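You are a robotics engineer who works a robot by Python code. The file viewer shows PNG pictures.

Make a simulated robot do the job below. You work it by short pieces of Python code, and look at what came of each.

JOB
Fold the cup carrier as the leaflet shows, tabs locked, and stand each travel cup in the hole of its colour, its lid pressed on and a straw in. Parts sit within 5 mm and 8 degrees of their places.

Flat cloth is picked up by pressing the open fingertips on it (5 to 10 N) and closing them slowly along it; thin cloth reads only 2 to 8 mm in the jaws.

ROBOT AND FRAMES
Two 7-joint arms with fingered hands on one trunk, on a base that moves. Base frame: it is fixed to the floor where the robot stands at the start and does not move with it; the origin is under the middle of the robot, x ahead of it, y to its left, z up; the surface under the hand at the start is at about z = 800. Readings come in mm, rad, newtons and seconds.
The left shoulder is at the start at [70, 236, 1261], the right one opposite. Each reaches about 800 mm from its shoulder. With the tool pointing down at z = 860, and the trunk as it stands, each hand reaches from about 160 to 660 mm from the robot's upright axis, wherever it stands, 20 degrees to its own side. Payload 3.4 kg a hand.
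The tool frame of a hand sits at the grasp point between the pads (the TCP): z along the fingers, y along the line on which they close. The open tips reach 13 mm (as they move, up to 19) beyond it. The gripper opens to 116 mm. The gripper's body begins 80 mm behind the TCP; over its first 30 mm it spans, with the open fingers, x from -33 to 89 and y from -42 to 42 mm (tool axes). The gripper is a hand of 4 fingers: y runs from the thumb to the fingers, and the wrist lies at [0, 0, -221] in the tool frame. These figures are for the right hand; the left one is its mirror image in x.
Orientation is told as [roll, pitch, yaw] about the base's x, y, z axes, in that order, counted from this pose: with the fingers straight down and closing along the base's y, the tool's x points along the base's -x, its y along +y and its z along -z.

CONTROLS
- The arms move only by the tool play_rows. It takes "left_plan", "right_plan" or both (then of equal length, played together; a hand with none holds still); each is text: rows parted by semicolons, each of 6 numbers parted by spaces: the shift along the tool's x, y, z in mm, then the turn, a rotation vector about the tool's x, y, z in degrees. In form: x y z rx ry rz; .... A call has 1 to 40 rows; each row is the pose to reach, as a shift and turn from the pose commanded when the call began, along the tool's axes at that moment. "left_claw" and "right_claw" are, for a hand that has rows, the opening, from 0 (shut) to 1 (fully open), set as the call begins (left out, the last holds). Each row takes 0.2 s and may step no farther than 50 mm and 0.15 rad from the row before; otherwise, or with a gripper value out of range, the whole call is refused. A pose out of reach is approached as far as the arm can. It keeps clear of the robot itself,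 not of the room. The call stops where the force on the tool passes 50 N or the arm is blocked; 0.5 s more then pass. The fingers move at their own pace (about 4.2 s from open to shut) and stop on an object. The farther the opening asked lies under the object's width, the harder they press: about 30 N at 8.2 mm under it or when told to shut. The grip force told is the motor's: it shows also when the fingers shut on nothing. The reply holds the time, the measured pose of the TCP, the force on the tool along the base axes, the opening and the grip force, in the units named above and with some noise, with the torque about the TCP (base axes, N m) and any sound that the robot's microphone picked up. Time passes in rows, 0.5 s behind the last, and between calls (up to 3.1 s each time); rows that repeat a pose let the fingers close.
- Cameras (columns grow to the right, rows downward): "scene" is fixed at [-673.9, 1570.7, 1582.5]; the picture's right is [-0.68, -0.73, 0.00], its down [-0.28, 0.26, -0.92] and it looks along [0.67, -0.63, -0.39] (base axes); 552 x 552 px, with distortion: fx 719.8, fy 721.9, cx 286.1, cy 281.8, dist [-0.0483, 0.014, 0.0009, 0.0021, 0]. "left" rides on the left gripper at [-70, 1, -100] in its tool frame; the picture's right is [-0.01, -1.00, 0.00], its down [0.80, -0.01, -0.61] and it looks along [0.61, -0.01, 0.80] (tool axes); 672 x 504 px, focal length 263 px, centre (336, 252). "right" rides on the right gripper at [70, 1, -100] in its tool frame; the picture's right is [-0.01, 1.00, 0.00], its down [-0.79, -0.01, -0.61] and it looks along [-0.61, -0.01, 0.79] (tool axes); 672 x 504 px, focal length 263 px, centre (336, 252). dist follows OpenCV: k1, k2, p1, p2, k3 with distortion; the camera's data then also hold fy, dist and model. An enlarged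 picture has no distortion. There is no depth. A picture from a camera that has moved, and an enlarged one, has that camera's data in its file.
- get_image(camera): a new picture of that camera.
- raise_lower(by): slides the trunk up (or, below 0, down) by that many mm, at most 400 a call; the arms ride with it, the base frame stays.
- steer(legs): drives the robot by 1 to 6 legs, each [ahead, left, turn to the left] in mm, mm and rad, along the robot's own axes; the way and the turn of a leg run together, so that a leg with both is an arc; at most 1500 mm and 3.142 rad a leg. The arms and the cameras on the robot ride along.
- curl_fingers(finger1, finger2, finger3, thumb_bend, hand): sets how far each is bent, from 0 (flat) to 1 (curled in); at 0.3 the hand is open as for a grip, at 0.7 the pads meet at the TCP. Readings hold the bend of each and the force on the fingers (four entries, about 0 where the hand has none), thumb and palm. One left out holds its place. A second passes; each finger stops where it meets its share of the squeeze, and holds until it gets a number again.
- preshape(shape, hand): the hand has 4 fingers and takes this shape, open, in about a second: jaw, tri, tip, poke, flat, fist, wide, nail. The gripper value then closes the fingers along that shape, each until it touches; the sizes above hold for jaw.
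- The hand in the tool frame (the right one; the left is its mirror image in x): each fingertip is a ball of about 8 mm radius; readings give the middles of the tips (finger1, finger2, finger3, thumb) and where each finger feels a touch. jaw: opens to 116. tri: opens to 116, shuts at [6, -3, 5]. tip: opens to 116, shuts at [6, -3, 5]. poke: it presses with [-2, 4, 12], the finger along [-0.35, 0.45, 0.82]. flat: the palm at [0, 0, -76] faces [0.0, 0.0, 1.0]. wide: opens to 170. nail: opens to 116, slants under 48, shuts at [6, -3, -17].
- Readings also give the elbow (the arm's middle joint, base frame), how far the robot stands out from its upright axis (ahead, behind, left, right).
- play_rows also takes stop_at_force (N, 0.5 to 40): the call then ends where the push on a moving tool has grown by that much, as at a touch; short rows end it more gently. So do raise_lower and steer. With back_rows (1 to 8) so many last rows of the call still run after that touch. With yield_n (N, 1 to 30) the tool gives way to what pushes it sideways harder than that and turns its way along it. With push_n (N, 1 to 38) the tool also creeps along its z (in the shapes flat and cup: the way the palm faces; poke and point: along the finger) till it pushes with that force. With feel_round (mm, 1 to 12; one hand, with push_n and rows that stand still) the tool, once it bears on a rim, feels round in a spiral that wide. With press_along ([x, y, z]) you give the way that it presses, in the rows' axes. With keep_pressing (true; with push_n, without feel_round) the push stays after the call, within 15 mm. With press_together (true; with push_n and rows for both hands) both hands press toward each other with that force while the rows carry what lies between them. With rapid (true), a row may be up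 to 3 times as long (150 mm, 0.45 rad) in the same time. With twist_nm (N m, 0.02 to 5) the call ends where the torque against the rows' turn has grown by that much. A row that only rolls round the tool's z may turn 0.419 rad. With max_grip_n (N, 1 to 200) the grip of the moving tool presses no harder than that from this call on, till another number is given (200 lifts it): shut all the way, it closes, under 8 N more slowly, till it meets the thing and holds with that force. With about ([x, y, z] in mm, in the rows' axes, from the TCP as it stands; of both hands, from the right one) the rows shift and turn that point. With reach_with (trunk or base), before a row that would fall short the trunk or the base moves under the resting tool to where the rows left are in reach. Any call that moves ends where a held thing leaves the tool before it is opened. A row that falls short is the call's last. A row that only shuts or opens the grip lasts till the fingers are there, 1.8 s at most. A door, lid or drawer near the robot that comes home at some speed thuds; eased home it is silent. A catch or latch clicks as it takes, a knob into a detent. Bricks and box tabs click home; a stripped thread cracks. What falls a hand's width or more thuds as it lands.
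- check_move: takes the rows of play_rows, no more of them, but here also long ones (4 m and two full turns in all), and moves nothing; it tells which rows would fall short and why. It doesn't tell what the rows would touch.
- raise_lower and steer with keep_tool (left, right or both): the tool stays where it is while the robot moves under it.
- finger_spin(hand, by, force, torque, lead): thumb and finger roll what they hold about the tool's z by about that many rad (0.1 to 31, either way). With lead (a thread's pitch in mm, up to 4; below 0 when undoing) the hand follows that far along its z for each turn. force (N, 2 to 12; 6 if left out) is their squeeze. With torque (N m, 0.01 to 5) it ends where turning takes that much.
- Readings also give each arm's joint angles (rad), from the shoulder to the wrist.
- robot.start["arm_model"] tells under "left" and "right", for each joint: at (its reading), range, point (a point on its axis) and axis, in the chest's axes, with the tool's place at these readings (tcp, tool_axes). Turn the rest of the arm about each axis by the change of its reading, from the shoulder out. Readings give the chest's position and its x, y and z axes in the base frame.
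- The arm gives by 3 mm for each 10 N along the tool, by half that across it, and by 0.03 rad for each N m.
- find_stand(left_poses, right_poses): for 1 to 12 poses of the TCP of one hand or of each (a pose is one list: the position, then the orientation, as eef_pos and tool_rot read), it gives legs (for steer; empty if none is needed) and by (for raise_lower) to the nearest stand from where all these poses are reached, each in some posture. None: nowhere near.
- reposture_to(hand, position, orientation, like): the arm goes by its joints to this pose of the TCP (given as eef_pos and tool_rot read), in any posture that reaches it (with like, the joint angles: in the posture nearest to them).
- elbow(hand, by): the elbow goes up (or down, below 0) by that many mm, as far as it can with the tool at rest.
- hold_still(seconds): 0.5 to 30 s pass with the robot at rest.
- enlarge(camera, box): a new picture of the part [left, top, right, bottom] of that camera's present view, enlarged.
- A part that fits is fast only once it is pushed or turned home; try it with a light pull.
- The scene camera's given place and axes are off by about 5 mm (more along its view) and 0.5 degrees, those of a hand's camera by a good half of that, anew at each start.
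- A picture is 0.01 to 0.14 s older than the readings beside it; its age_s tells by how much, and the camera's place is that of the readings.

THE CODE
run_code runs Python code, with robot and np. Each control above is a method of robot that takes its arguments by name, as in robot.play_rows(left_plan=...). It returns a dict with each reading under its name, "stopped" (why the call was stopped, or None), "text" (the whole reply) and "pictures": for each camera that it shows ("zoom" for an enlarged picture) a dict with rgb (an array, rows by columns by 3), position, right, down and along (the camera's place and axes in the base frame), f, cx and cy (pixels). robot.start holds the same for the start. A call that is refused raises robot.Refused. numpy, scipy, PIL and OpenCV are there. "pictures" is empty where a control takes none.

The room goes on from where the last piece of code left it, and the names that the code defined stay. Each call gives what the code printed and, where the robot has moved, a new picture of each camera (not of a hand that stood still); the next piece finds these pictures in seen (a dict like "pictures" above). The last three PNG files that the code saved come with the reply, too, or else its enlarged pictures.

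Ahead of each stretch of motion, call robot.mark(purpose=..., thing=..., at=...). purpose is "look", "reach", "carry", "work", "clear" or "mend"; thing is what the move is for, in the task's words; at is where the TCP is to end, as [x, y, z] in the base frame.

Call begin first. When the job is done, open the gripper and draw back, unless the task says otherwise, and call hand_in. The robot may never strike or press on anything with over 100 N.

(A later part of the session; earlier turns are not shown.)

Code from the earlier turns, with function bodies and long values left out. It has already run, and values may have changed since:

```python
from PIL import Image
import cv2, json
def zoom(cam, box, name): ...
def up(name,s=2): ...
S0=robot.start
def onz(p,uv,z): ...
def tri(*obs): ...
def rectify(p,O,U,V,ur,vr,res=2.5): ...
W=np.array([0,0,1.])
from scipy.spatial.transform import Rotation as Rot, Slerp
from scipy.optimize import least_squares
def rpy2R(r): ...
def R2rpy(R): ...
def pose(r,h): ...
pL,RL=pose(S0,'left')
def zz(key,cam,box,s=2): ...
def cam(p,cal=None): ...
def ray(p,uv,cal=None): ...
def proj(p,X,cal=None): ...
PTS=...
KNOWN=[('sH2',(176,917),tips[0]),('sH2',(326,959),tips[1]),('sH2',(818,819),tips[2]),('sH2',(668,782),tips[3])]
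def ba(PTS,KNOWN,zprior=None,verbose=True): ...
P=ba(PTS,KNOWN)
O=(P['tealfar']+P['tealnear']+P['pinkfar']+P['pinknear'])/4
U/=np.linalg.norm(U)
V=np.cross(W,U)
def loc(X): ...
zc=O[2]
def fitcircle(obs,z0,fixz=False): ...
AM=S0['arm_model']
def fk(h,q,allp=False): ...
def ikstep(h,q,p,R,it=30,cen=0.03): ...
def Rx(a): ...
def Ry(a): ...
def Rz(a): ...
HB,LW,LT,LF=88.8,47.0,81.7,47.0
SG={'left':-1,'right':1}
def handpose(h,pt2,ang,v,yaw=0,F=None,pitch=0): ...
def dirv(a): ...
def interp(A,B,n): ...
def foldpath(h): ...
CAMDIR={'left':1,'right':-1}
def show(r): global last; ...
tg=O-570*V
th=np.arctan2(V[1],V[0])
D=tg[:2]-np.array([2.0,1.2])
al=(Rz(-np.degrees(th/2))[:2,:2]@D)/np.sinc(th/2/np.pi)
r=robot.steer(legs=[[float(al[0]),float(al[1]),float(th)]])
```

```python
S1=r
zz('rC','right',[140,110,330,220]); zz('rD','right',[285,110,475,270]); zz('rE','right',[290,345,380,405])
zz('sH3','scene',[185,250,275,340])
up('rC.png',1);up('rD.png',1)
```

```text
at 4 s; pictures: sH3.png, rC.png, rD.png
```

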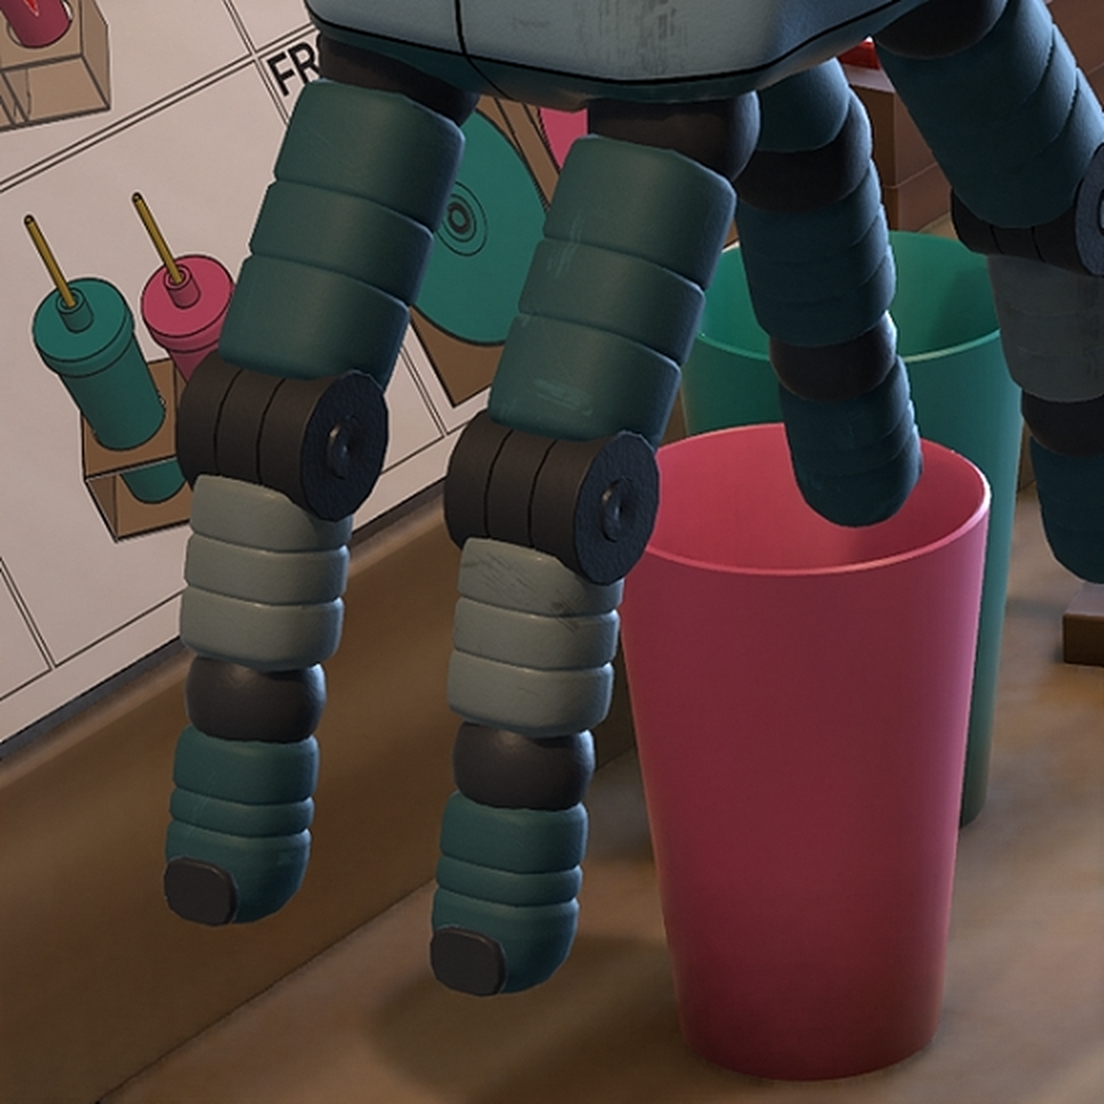

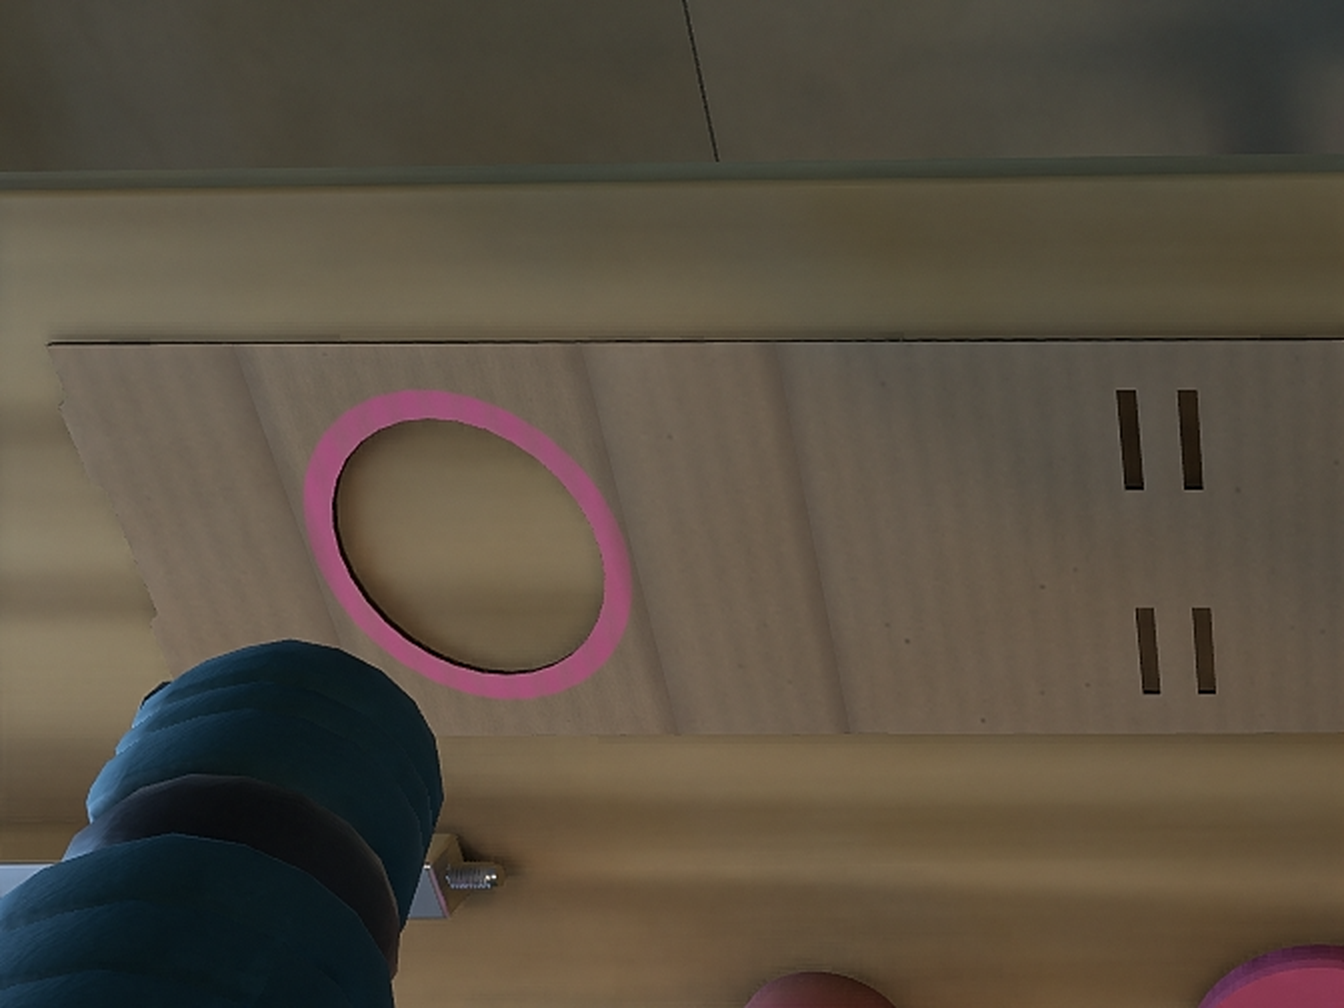

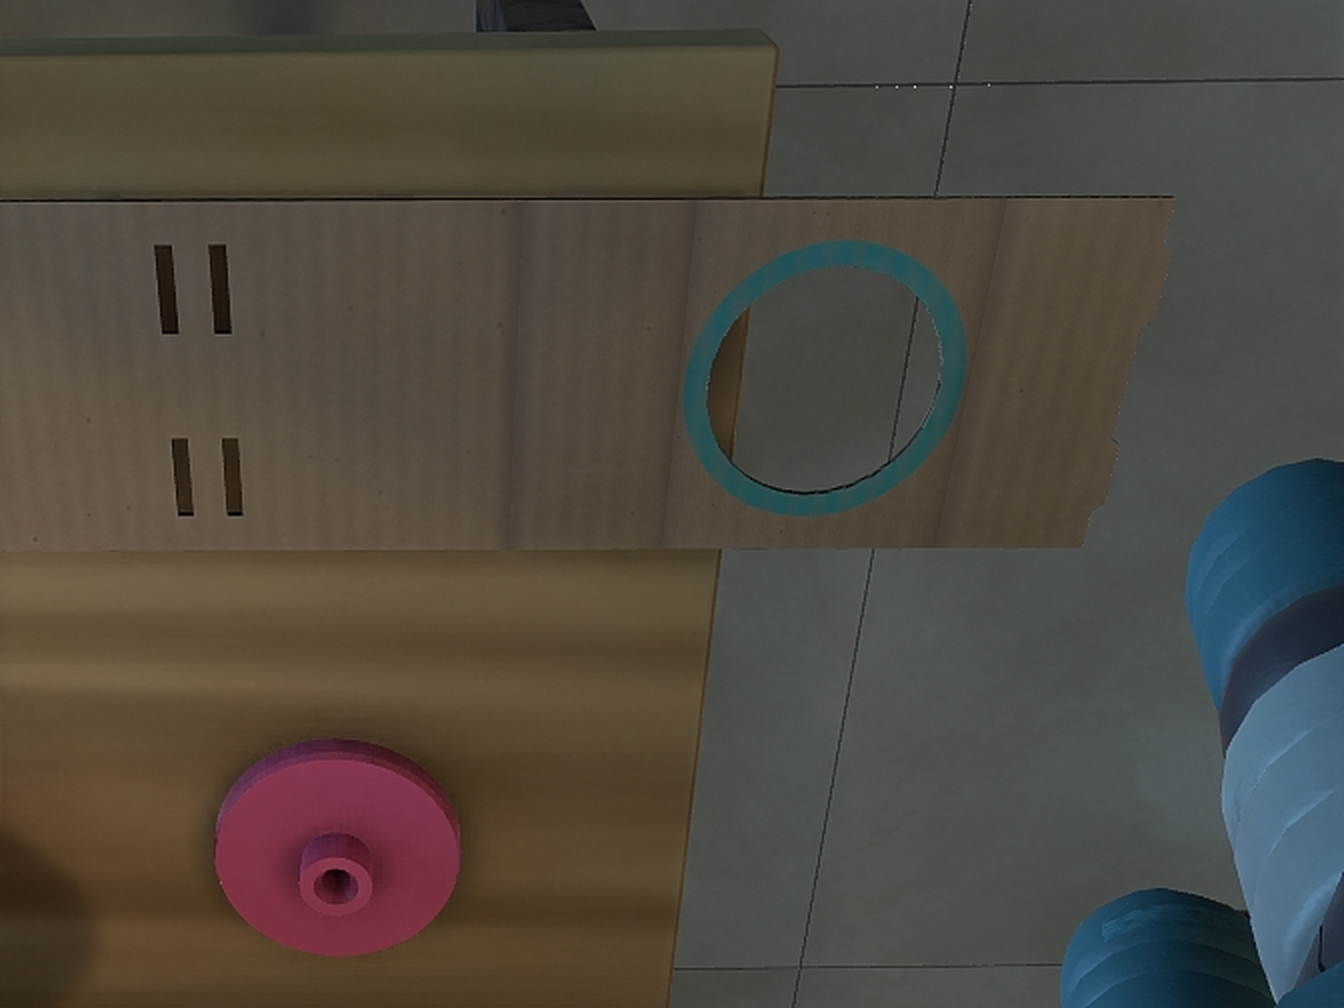

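```python
up('rE.png',1)
zz('rF','right',[215,215,355,300]); zz('rG','right',[55,280,145,360])
```

```text
at 4 s; pictures: rE.png, rF.png, rG.png
```

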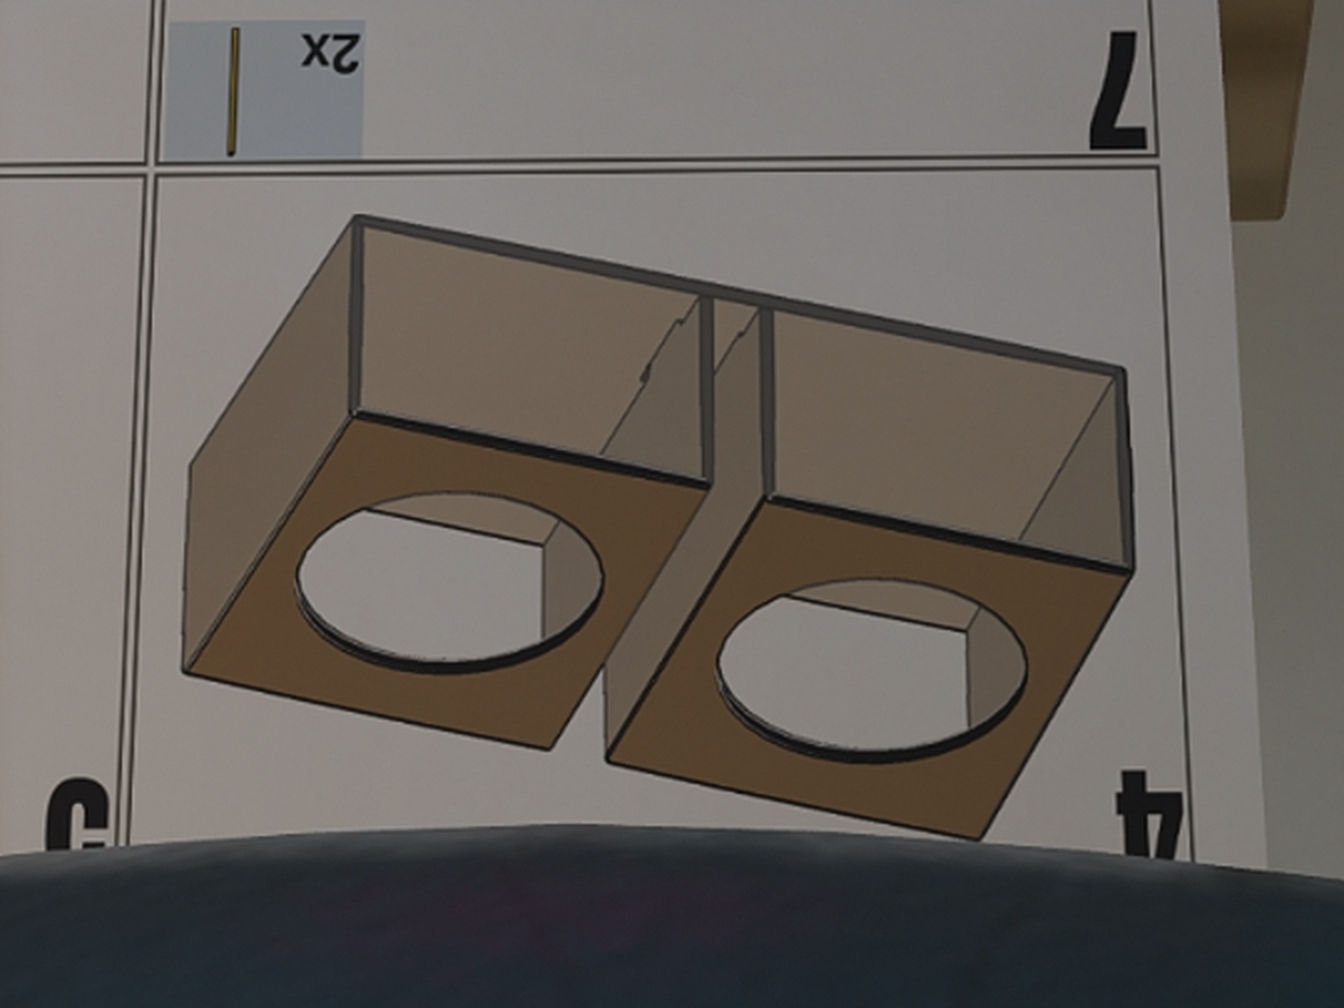

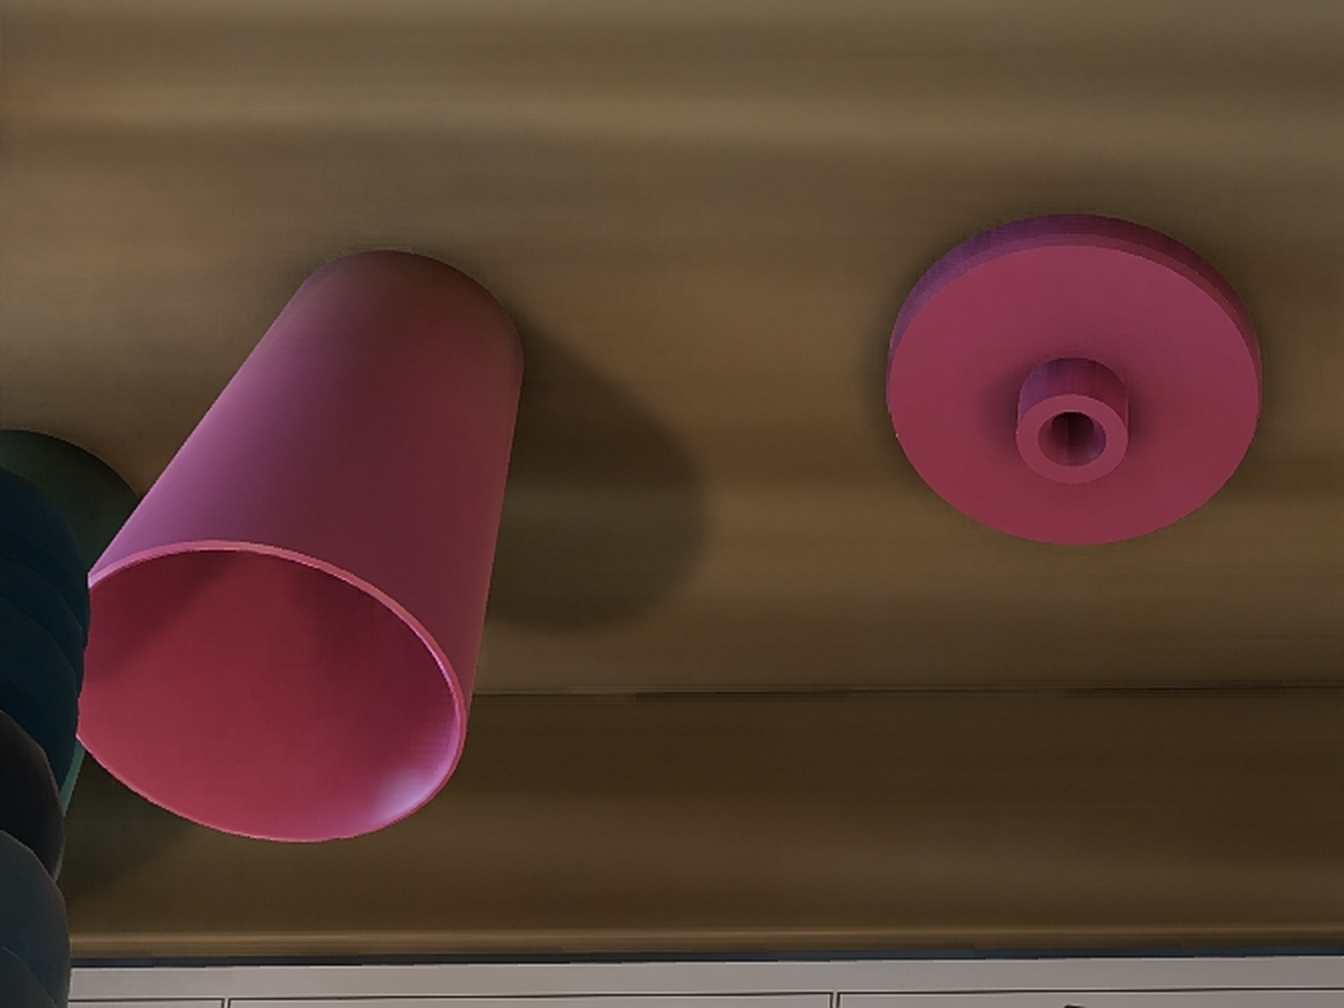

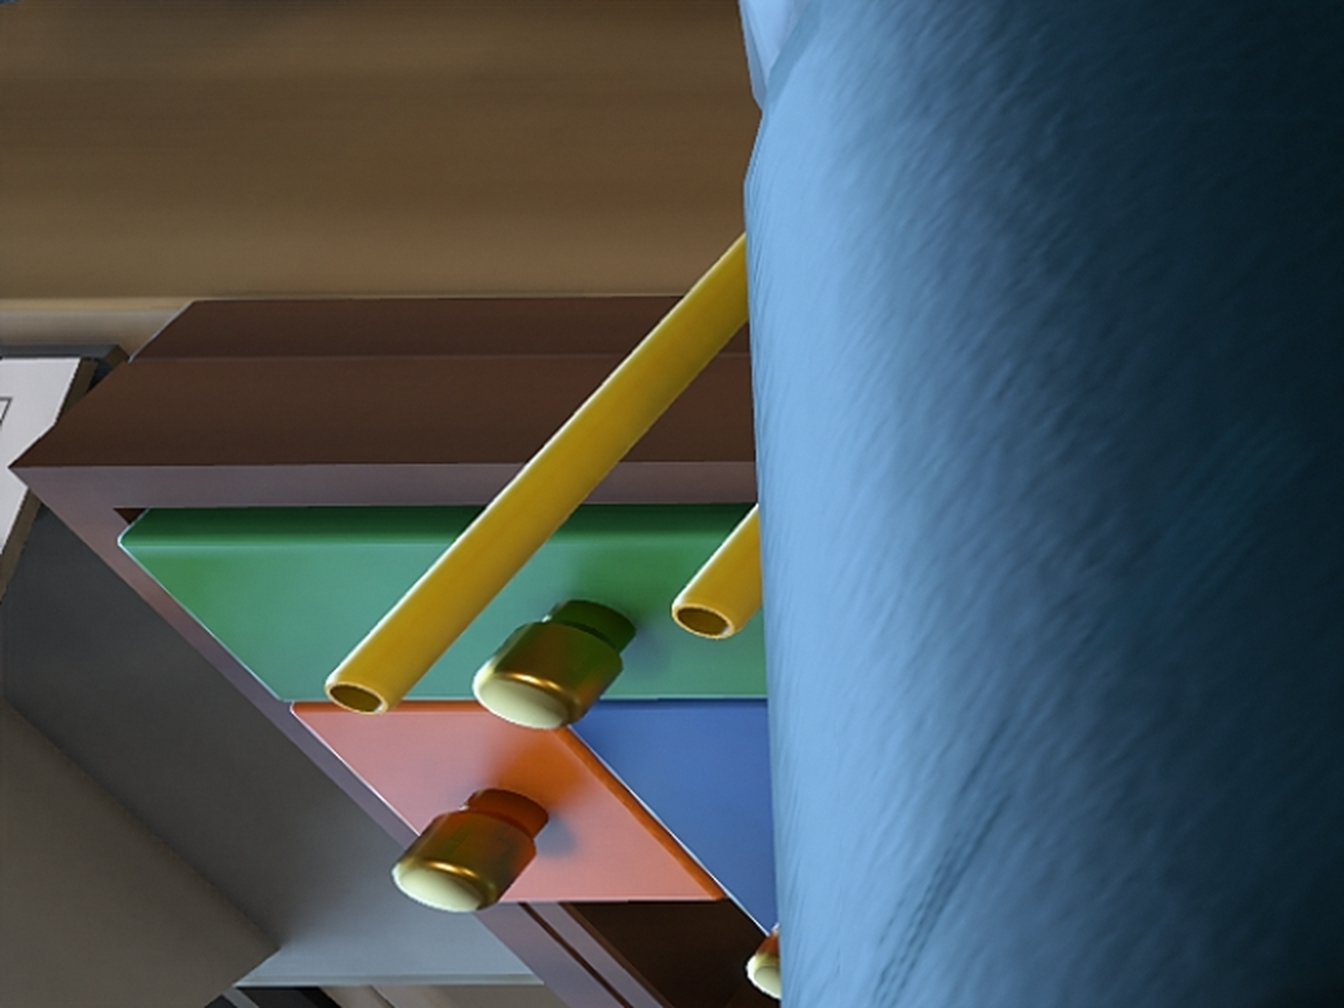

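```python
PTS['tealfar'].append(('rD',(1083,547)));PTS['tealnear'].append(('rD',(1174,198)));PTS['pinknear'].append(('rC',(48,346)))
PTS['slot1'].append(('rC',(1207,694)));PTS['slot2'].append(('rC',(1152,694)));PTS['slot3'].append(('rC',(1187,390)));PTS['slot4'].append(('rC',(1126,390)))
PTS['dot2'].append(('rC',(669,437)));PTS['tablecorner'].append(('rD',(721,549)))
PTS['_pinklid']=[('sA',(173,389)),('rF',(1072,438))]
PTS['_straw1']=[('sB',(528,175)),('rG',(704,621))];PTS['_straw2']=[('sB',(570,121)),('rG',(356,697))]
p1,R1=pose(S1,'left');t1=[p1+R1@np.array(t) for t in [[-19,66,5],[19,66,5],[19,-66,5],[-19,-66,5]]]
print([proj('sH3',t) for t in t1])
KNOWN+=[('sH3',(236,856),t1[0]),('sH3',(505,924),t1[1]),('sH3',(856,463),t1[3])]
P=ba(PTS,KNOWN)
print(np.linalg.norm(P['tealfar']-P['pinkfar']),np.linalg.norm(P['tealnear']-P['pinknear']),np.linalg.norm(P['tealfar']-P['tealnear']),np.linalg.norm(P['pinkfar']-P['pinknear']))
O=(P['tealfar']+P['tealnear']+P['pinkfar']+P['pinknear'])/4
U=(P['pinkfar']+P['pinknear']-P['tealfar']-P['tealnear']);U[2]=0;U/=np.linalg.norm(U);V=np.cross(W,U);print(O,V)
for uv in [(774,48),(0,57),(721,549),(673,1000),(519,202),(696,201),(1008,200)]: print(uv,loc(onz('rD',uv,O[2]-(3 if uv[1] not in(200,201,202) else 0))))
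for uv in [(0,192),(234,346),(581,344),(778,343)]: print(uv,loc(onz('rC',uv,O[2]-(3 if uv[1]==192 else 0))))
print('ledge',loc(onz('rF',(900,692),O[2]-3)))
def chest(r): return np.array(r['chest position']),np.array(r['chest axes']).T
def simpath(h,q,pa,r=None):
    Cp,Cr=chest(r or last);Q=[];E=[]
    for p,R in pa:
        q,e=ikstep(h,q,Cr.T@(p-Cp),Cr.T@R,it=60);Q.append(q);E.append(e)
    return np.array(Q),np.array(E)
for h,q0 in [('left',[0.06,.5,-.94,1.3,1.4,.94,2.4]),('right',[0.06,.5,-.94,1.3,-1.75,-.94,2.4])]:
    pa=[handpose(h,(HB+LW+LT,40),0,-110 if h=='left' else -165)]+foldpath(h)
    Q,E=simpath(h,q0,pa);print(h,E.max());print(Q[[0,1,10,19,29,39,48,-1]])
```

```text
[array([241.68, 849.33]), array([513.3 , 918.26]), array([1109.35,  515.25]), array([853.75, 459.14])]
scene [-0.35, -4.42, 1.57, 0.54, 0.11, 0.38]
left [2.56, -1.59, -6.02, 0.19, 0.07, -0.14]
right [0.69, 0.06, -0.5, -0.04, 0.3, -0.32]
z 799.2623574724695 1.2615204245215168 cost 20.767322644527052
tealfar [343.92 873.39 799.37] [0.11 0.24 0.29]
tealnear [248.09 844.34 799.35] [0.06 0.17 0.22]
pinkfar [493.09 370.75 799.34] [0.52 0.39 0.14]
pinknear [397.2  342.47 799.25] [0.22 0.25 0.27 0.26]
slot1 [405.8  626.16 799.33] [0.28 0.36 0.08]
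slot2 [409.98 612.09 799.34] [0.34 0.43 0.13]
slot3 [331.1  604.15 799.31] [0.26 0.07 0.26]
slot4 [335.31 589.99 799.32] [0.3  0.07 0.26]
tablecorner [375.83 770.07 798.91] [1.52 0.98 0.59]
dot1 [484.51 391.62 799.3 ] [0.11 0.11]
dot2 [377.44 485.34 799.25] [0.33 0.29 0.11]
dot3 [433.51 519.81 799.25] [0.19 0.19]
_post [505.86 434.31 816.82] [0.27 0.14 0.16]
_post2 [512.73 402.   819.09] [0.49 0.26 0.57]
_post3 [559.79 244.78 820.62] [0.42 0.42]
_teallid [540.19  51.82 822.47] [0.2 0.2]
_sq [628.18 189.57 831.41] [0.01 0.01]
_pinklid [514.02 687.16 821.95] [0.08 0.08]
_straw1 [637.51 353.04 999.81] [0.19 0.19]
_straw2 [670.12 304.43 998.86] [0.16 0.16]
524.3019801063944 523.5553005128232 100.13867805597316 99.97723859158944
[370.58 607.74 799.33] [ 0.96  0.28 -0.  ]
(774, 48) [-151.61  -86.     -3.  ]
(0, 57) [ 44.74 -84.58  -3.  ]
(721, 549) [-154.06   51.59   -3.  ]
(673, 1000) [-157.18  232.29   -3.  ]
(519, 202) [-88.41 -49.8    0.  ]
(696, 201) [-135.28  -49.91    0.  ]
(1008, 200) [-217.82  -49.9     0.  ]
(0, 192) [259.82 -82.6   -3.  ]
(234, 346) [217.41 -49.8    0.  ]
(581, 344) [135.04 -50.     0.  ]
(778, 343) [ 88.36 -50.08   0.  ]
ledge [ 10.8  258.38  -3.  ]
left 1.0975853154504041e-06
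[[-0.12  0.64 -0.88  1.55  1.44  0.96  2.31]
 [-0.04  0.53 -0.91  1.3   1.33  0.97  2.46]
 [-0.21  0.48 -0.64  1.71  1.44  0.73  1.28]
 [-0.14  0.23 -0.68  1.71  1.52  0.71  0.17]
 [-0.11  0.16 -0.71  1.56  1.4   0.74 -0.74]
 [ 0.06  0.19 -0.86  1.2   1.08  1.05  0.77]
 [-0.    0.19 -0.76  1.25  0.89  0.83  0.18]
 [-0.11  0.12 -0.57  1.34  0.74  0.49 -0.64]]
right 1.260959674186252e-06
[[-0.22  0.71 -0.94  1.64 -1.72 -1.07  2.31]
 [-0.    0.55 -0.98  1.3  -1.75 -1.    2.45]
 [ 0.01  0.66 -0.96  1.71 -1.47 -0.96  1.27]
 [ 0.14  0.45 -1.05  1.71 -1.34 -1.02  0.21]
 [ 0.21  0.39 -1.16  1.56 -1.36 -1.08 -0.73]
 [ 0.26  0.3  -1.23  1.2  -1.7  -1.25  0.7 ]
 [ 0.28  0.35 -1.26  1.25 -1.73 -1.09  0.04]
 [ 0.26  0.4  -1.22  1.34 -1.6  -0.87 -0.91]]
at 4 s; pictures: none, as the robot has not moved
```

```python
HB,LW,LT,LF=88.7,47.0,81.8,47.0
UC=HB+LW+LT
for h,q0,v in [('left',[-0.12,.64,-.88,1.55,1.44,.96,2.3],-105),('right',[-0.22,.71,-.94,1.64,-1.72,-1.07,2.3],-170)]:
    p,R=handpose(h,(UC,70),0,v); Q,E=simpath(h,q0,[(p,R)]); print(Q,E)
    robot.mark(purpose='reach',thing='cup carrier',at=p.tolist())
    r=robot.reposture_to(hand=h,position=p.tolist(),orientation=R2rpy(R).tolist(),like=Q[0].tolist()); show(r)
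    pm,Rm=pose(r,h); print(pm-p,np.degrees(Rot.from_matrix(Rm@R.T).as_rotvec()))
    if r['stopped']: break
```

```text
[[-0.16  0.69 -0.81  1.68  1.5   0.91  2.21]] [0.]
t 7.2 stopped None base [-175.4, 446.0, 0.29] chest [-174.5, 447.2, 1260.0]
left uvw [-218.1  -109.63   68.17] F [-0.09 -0.29 -0.5 ] M [-0.03  0.01 -0.03] w 115.7 g 0.1 [0.1, 0.0, 0.0, 0.0, 0.0, 0.0] q [-0.182, 0.668, -0.782, 1.679, 1.471, 0.895, 2.225]
right uvw [-54.56 -99.56 363.17] F [ 0.47  0.17 -0.5 ] M [0.02 0.03 0.02] w 116.0 g 0.1 [0.1, 0.0, 0.1, 0.0, 0.0, 0.0] q [1.522, -0.068, -1.075, 1.197, 1.325, -2.012, -0.374]
[ 0.19  0.68 -0.33] [ 0.09 -0.1  -0.03]
[[-0.25  0.78 -0.92  1.79 -1.66 -1.08  2.22]] [0.]
t 10.8 stopped None base [-175.4, 446.0, 0.29] chest [-175.0, 445.2, 1259.8]
left uvw [-217.1  -109.09   68.57] F [ 0.56  0.15 -0.4 ] M [ 0.   -0.03  0.  ] w 115.7 g 0.1 [0.0, 0.0, 0.0, 0.1, 0.0, 0.0] q [-0.183, 0.67, -0.78, 1.682, 1.478, 0.892, 2.222]
right uvw [ 219.57 -174.4    68.57] F [-1.1  -0.19  0.6 ] M [-0.02 -0.02 -0.01] w 116.1 g 0.1 [0.0, 0.0, 0.1, 0.0, 0.1, 0.1] q [-0.258, 0.784, -0.918, 1.789, -1.663, -1.077, 2.218]
[ 1.17 -1.82  0.07] [-0.08  0.08 -0.05]
at 11 s; pictures: scene, right, left
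```

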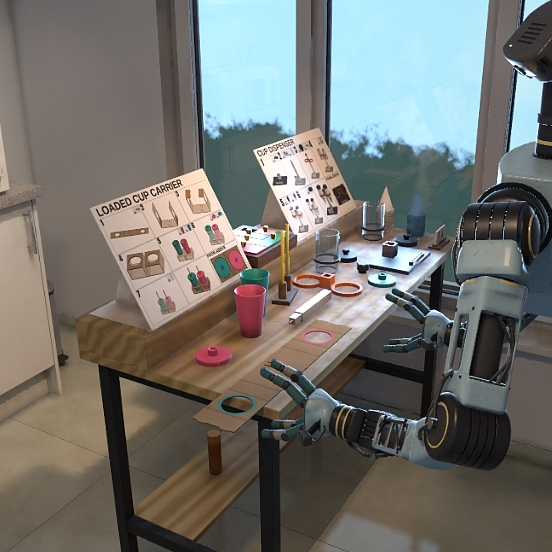

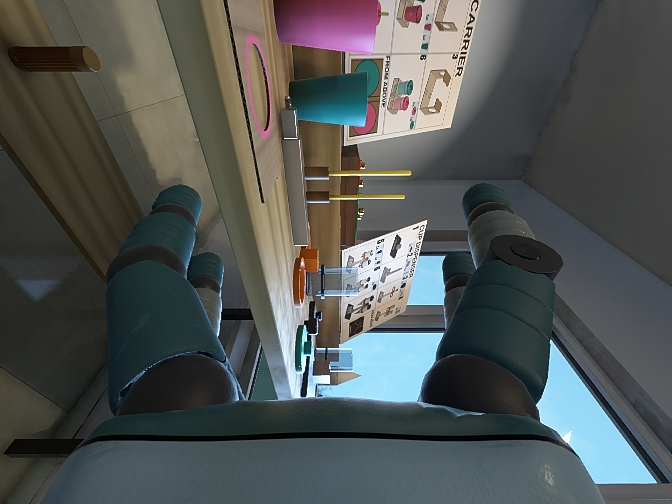

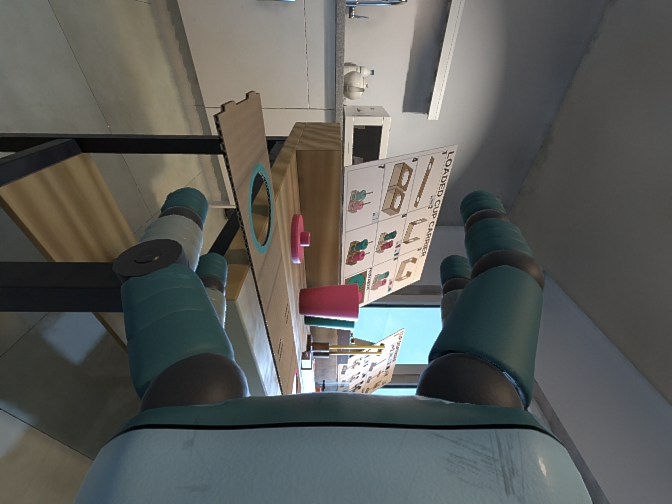

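```python
S2=r
zz('lE','left',[190,80,330,185]); zz('lG','left',[215,200,415,380]); zz('rH','right',[215,60,425,220])
```

```text
at 11 s; pictures: lE.png, lG.png, rH.png
```

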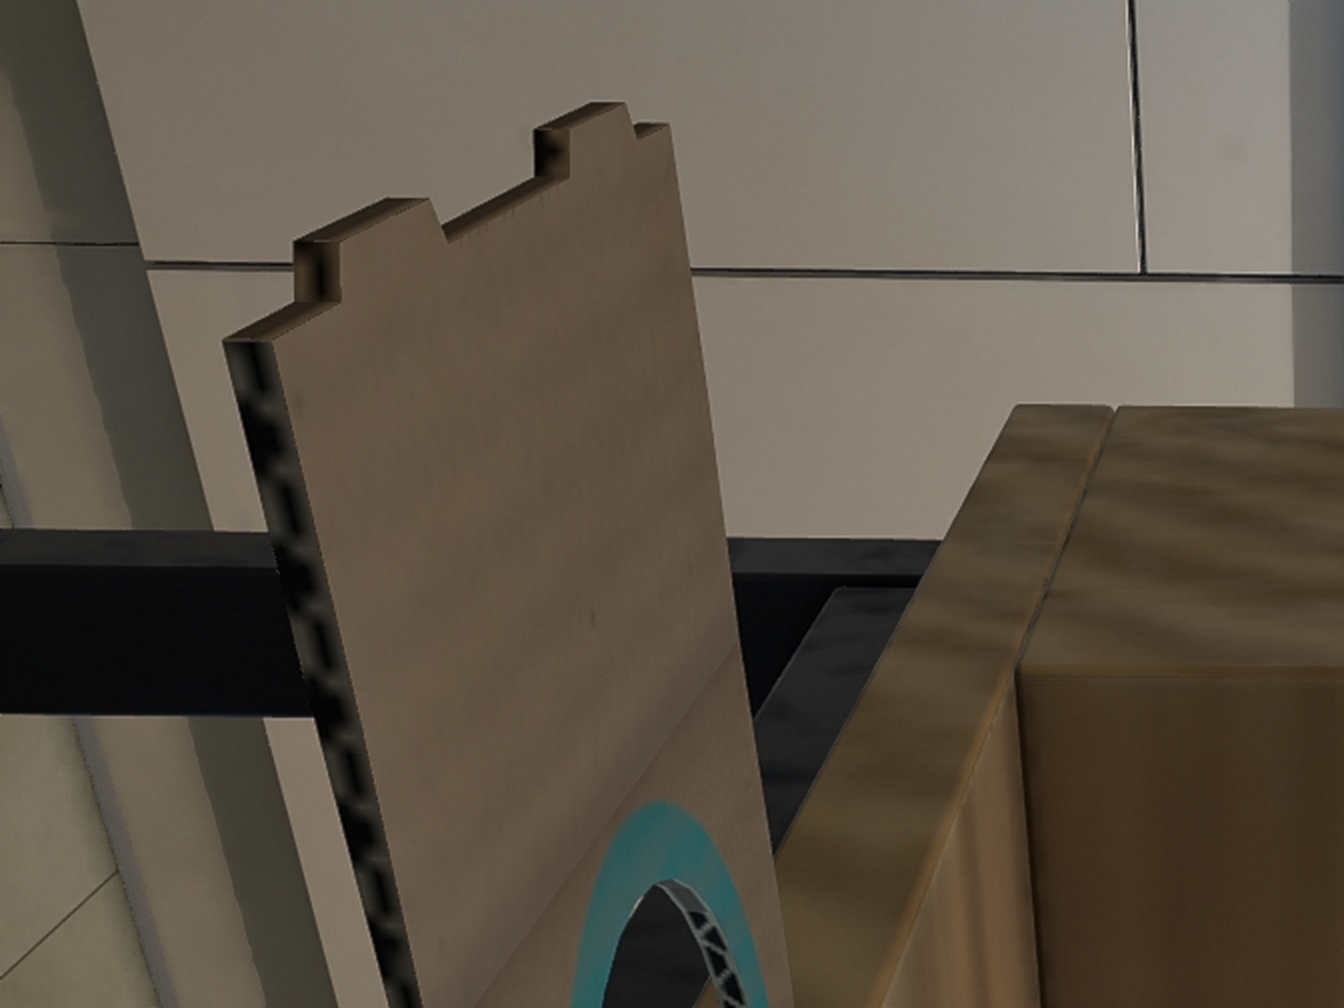

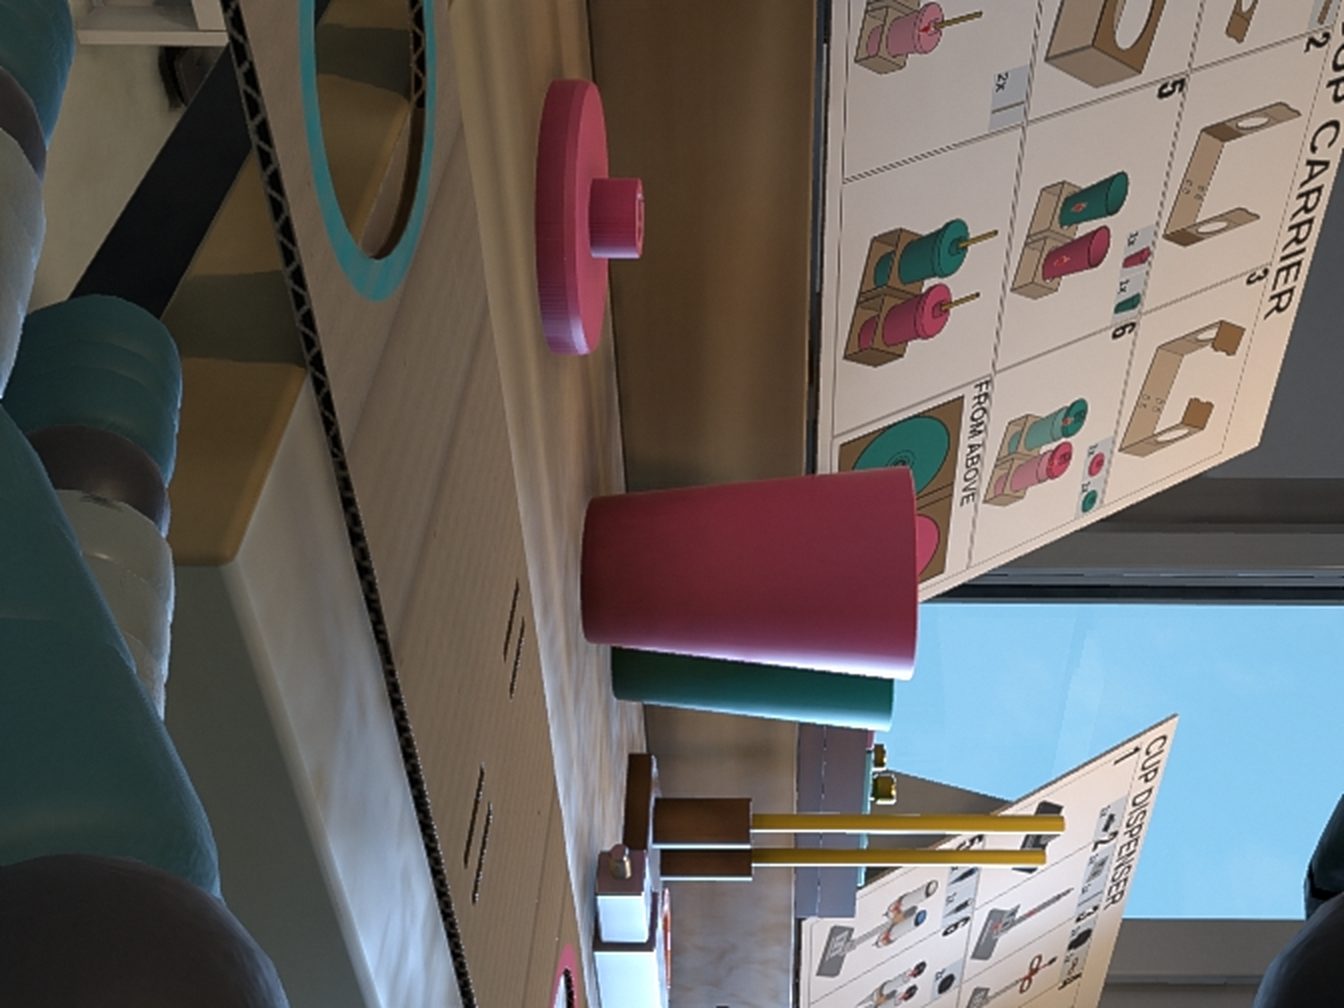

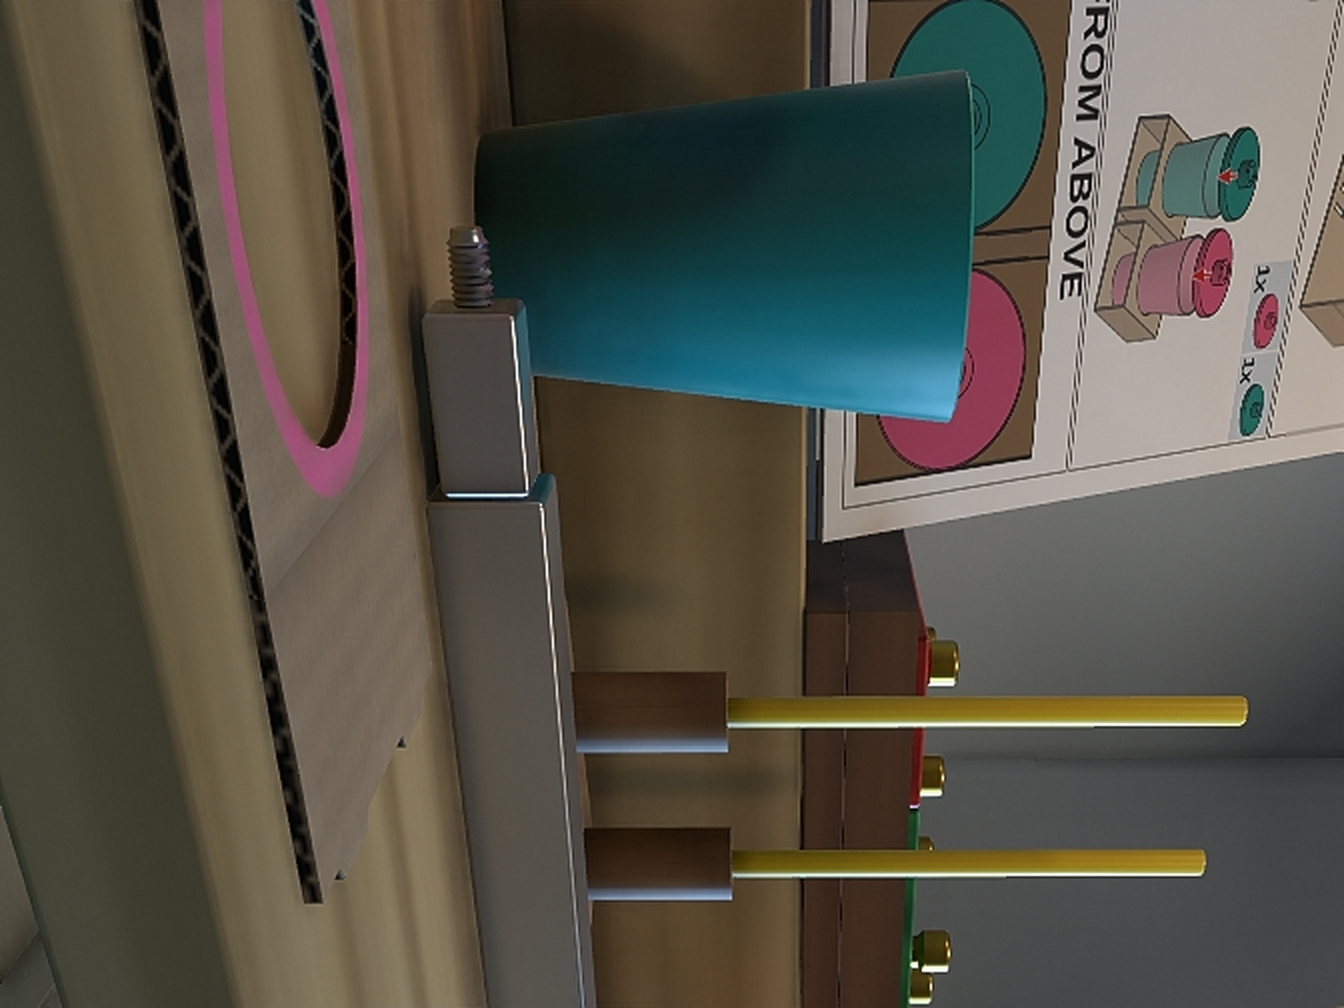

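```python
new={'tealnear':[('lE',(273,343))],'tealfar':[('lE',(668,124))],'pinknear':[('rH',(322,904))],'pinkfar':[('rH',(433,668))],
'_pinklid':[('lG',(640,217))],'_straw1':[('lG',(1063,823)),('rH',(1246,711))],'_straw2':[('lG',(1045,857)),('rH',(1204,862))],
'_post':[('rH',(513,316))],'_post2':[('rH',(541,504))],'slot1':[('lG',(518,580))],'slot2':[('lG',(524,618))],'slot3':[('lG',(465,868))],'slot4':[('lG',(474,903))]}
for n,v in new.items():
    print(n,[proj(k,P[n])-np.array(uv) for k,uv in v]); PTS[n]+=v
P=ba(PTS,KNOWN)
print(np.linalg.norm(P['tealfar']-P['pinkfar']),np.linalg.norm(P['tealnear']-P['pinknear']),np.linalg.norm(P['tealfar']-P['tealnear']),np.linalg.norm(P['pinkfar']-P['pinknear']))
zz('lT','left',[120,160,560,320]); zz('rT','right',[120,160,560,320])
for h,k in [('left','lT'),('right','rT')]:
    p,R=pose(S2,h); im=np.array(Image.open(k+'.png'))
    for t in [[-19,66,5],[19,66,5],[19,-66,5],[-19,-66,5]]:
        c=p+R@t; o=cam(k)[1]; d=(c-o)/np.linalg.norm(c-o); a=np.cross(d,W);a/=np.linalg.norm(a);b=np.cross(d,a)
        tt=np.linspace(0,2*np.pi,60); q=proj(k,c+8*(np.outer(np.cos(tt),a)+np.outer(np.sin(tt),b)))
        cv2.polylines(im,[q.astype(np.int32)],True,(255,255,0),1)
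    Image.fromarray(im).save(k+'.png')
```

```text
tealnear [array([-78.27,  25.31])]
tealfar [array([-49.73,  17.04])]
pinknear [array([-2.87, -6.77])]
pinkfar [array([-2.79, -2.8 ])]
_pinklid [array([-15.53,   8.65])]
_straw1 [array([-8.83,  9.28]), array([-1.41, -6.5 ])]
_straw2 [array([-11.33,   8.83]), array([-5.95, -2.15])]
_post [array([-3.  , -4.76])]
_post2 [array([-5.45, -6.88])]
slot1 [array([-19.99,   8.55])]
slot2 [array([-19.86,   9.15])]
slot3 [array([-25.48,   4.11])]
slot4 [array([-25.46,   7.6 ])]
scene [-2.6, -3.12, 5.42, 0.6, 0.22, 0.33]
left [-0.62, -0.7, -6.8, -0.12, 0.21, 0.04]
right [1.77, -1.02, -3.3, -0.07, 0.33, -0.32]
z 801.6039452219239 0.42766389212979034 cost 34.06401833689309
tealfar [341.7  873.16 801.73] [0.1  0.78 1.04 0.63]
tealnear [246.04 844.53 801.75] [0.17 0.63 0.83 0.36]
pinkfar [490.37 371.98 801.63] [0.8  0.51 0.36 0.47]
pinknear [394.6  343.64 801.51] [0.7  0.65 0.45 0.16 0.44]
slot1 [403.27 626.85 801.71] [0.31 0.54 0.35 0.1 ]
slot2 [407.45 612.85 801.73] [0.43 0.58 0.42 0.2 ]
slot3 [328.56 604.85 801.73] [0.6  0.48 0.45 0.65]
slot4 [332.87 590.85 801.75] [0.47 0.29 0.62 0.15]
tablecorner [373.41 770.37 801.21] [1.51 0.86 0.7 ]
dot1 [481.85 392.86 801.61] [0.32 0.32]
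dot2 [374.88 486.38 801.57] [0.58 0.45 0.39]
dot3 [430.99 520.82 801.57] [0.26 0.26]
_post [503.2  435.37 818.92] [0.4  0.35 0.28 0.28]
_post2 [510.04 402.95 821.42] [0.52 0.29 0.62 0.47]
_post3 [557.15 245.83 822.99] [0.49 0.49]
_teallid [537.63  53.16 824.98] [0.18 0.18]
_sq [625.36 190.67 833.83] [0.15 0.15]
_pinklid [510.6  687.78 824.72] [0.23 0.1  0.2 ]
_straw1 [ 634.94  353.44 1001.44] [0.45 0.39 0.17 0.42]
_straw2 [ 665.68  306.25 1001.47] [0.68 0.25 0.34 0.41]
522.7648175177347 522.4499790895189 99.85054589435816 99.8834818814147
at 11 s; pictures: lT.png, rT.png
```

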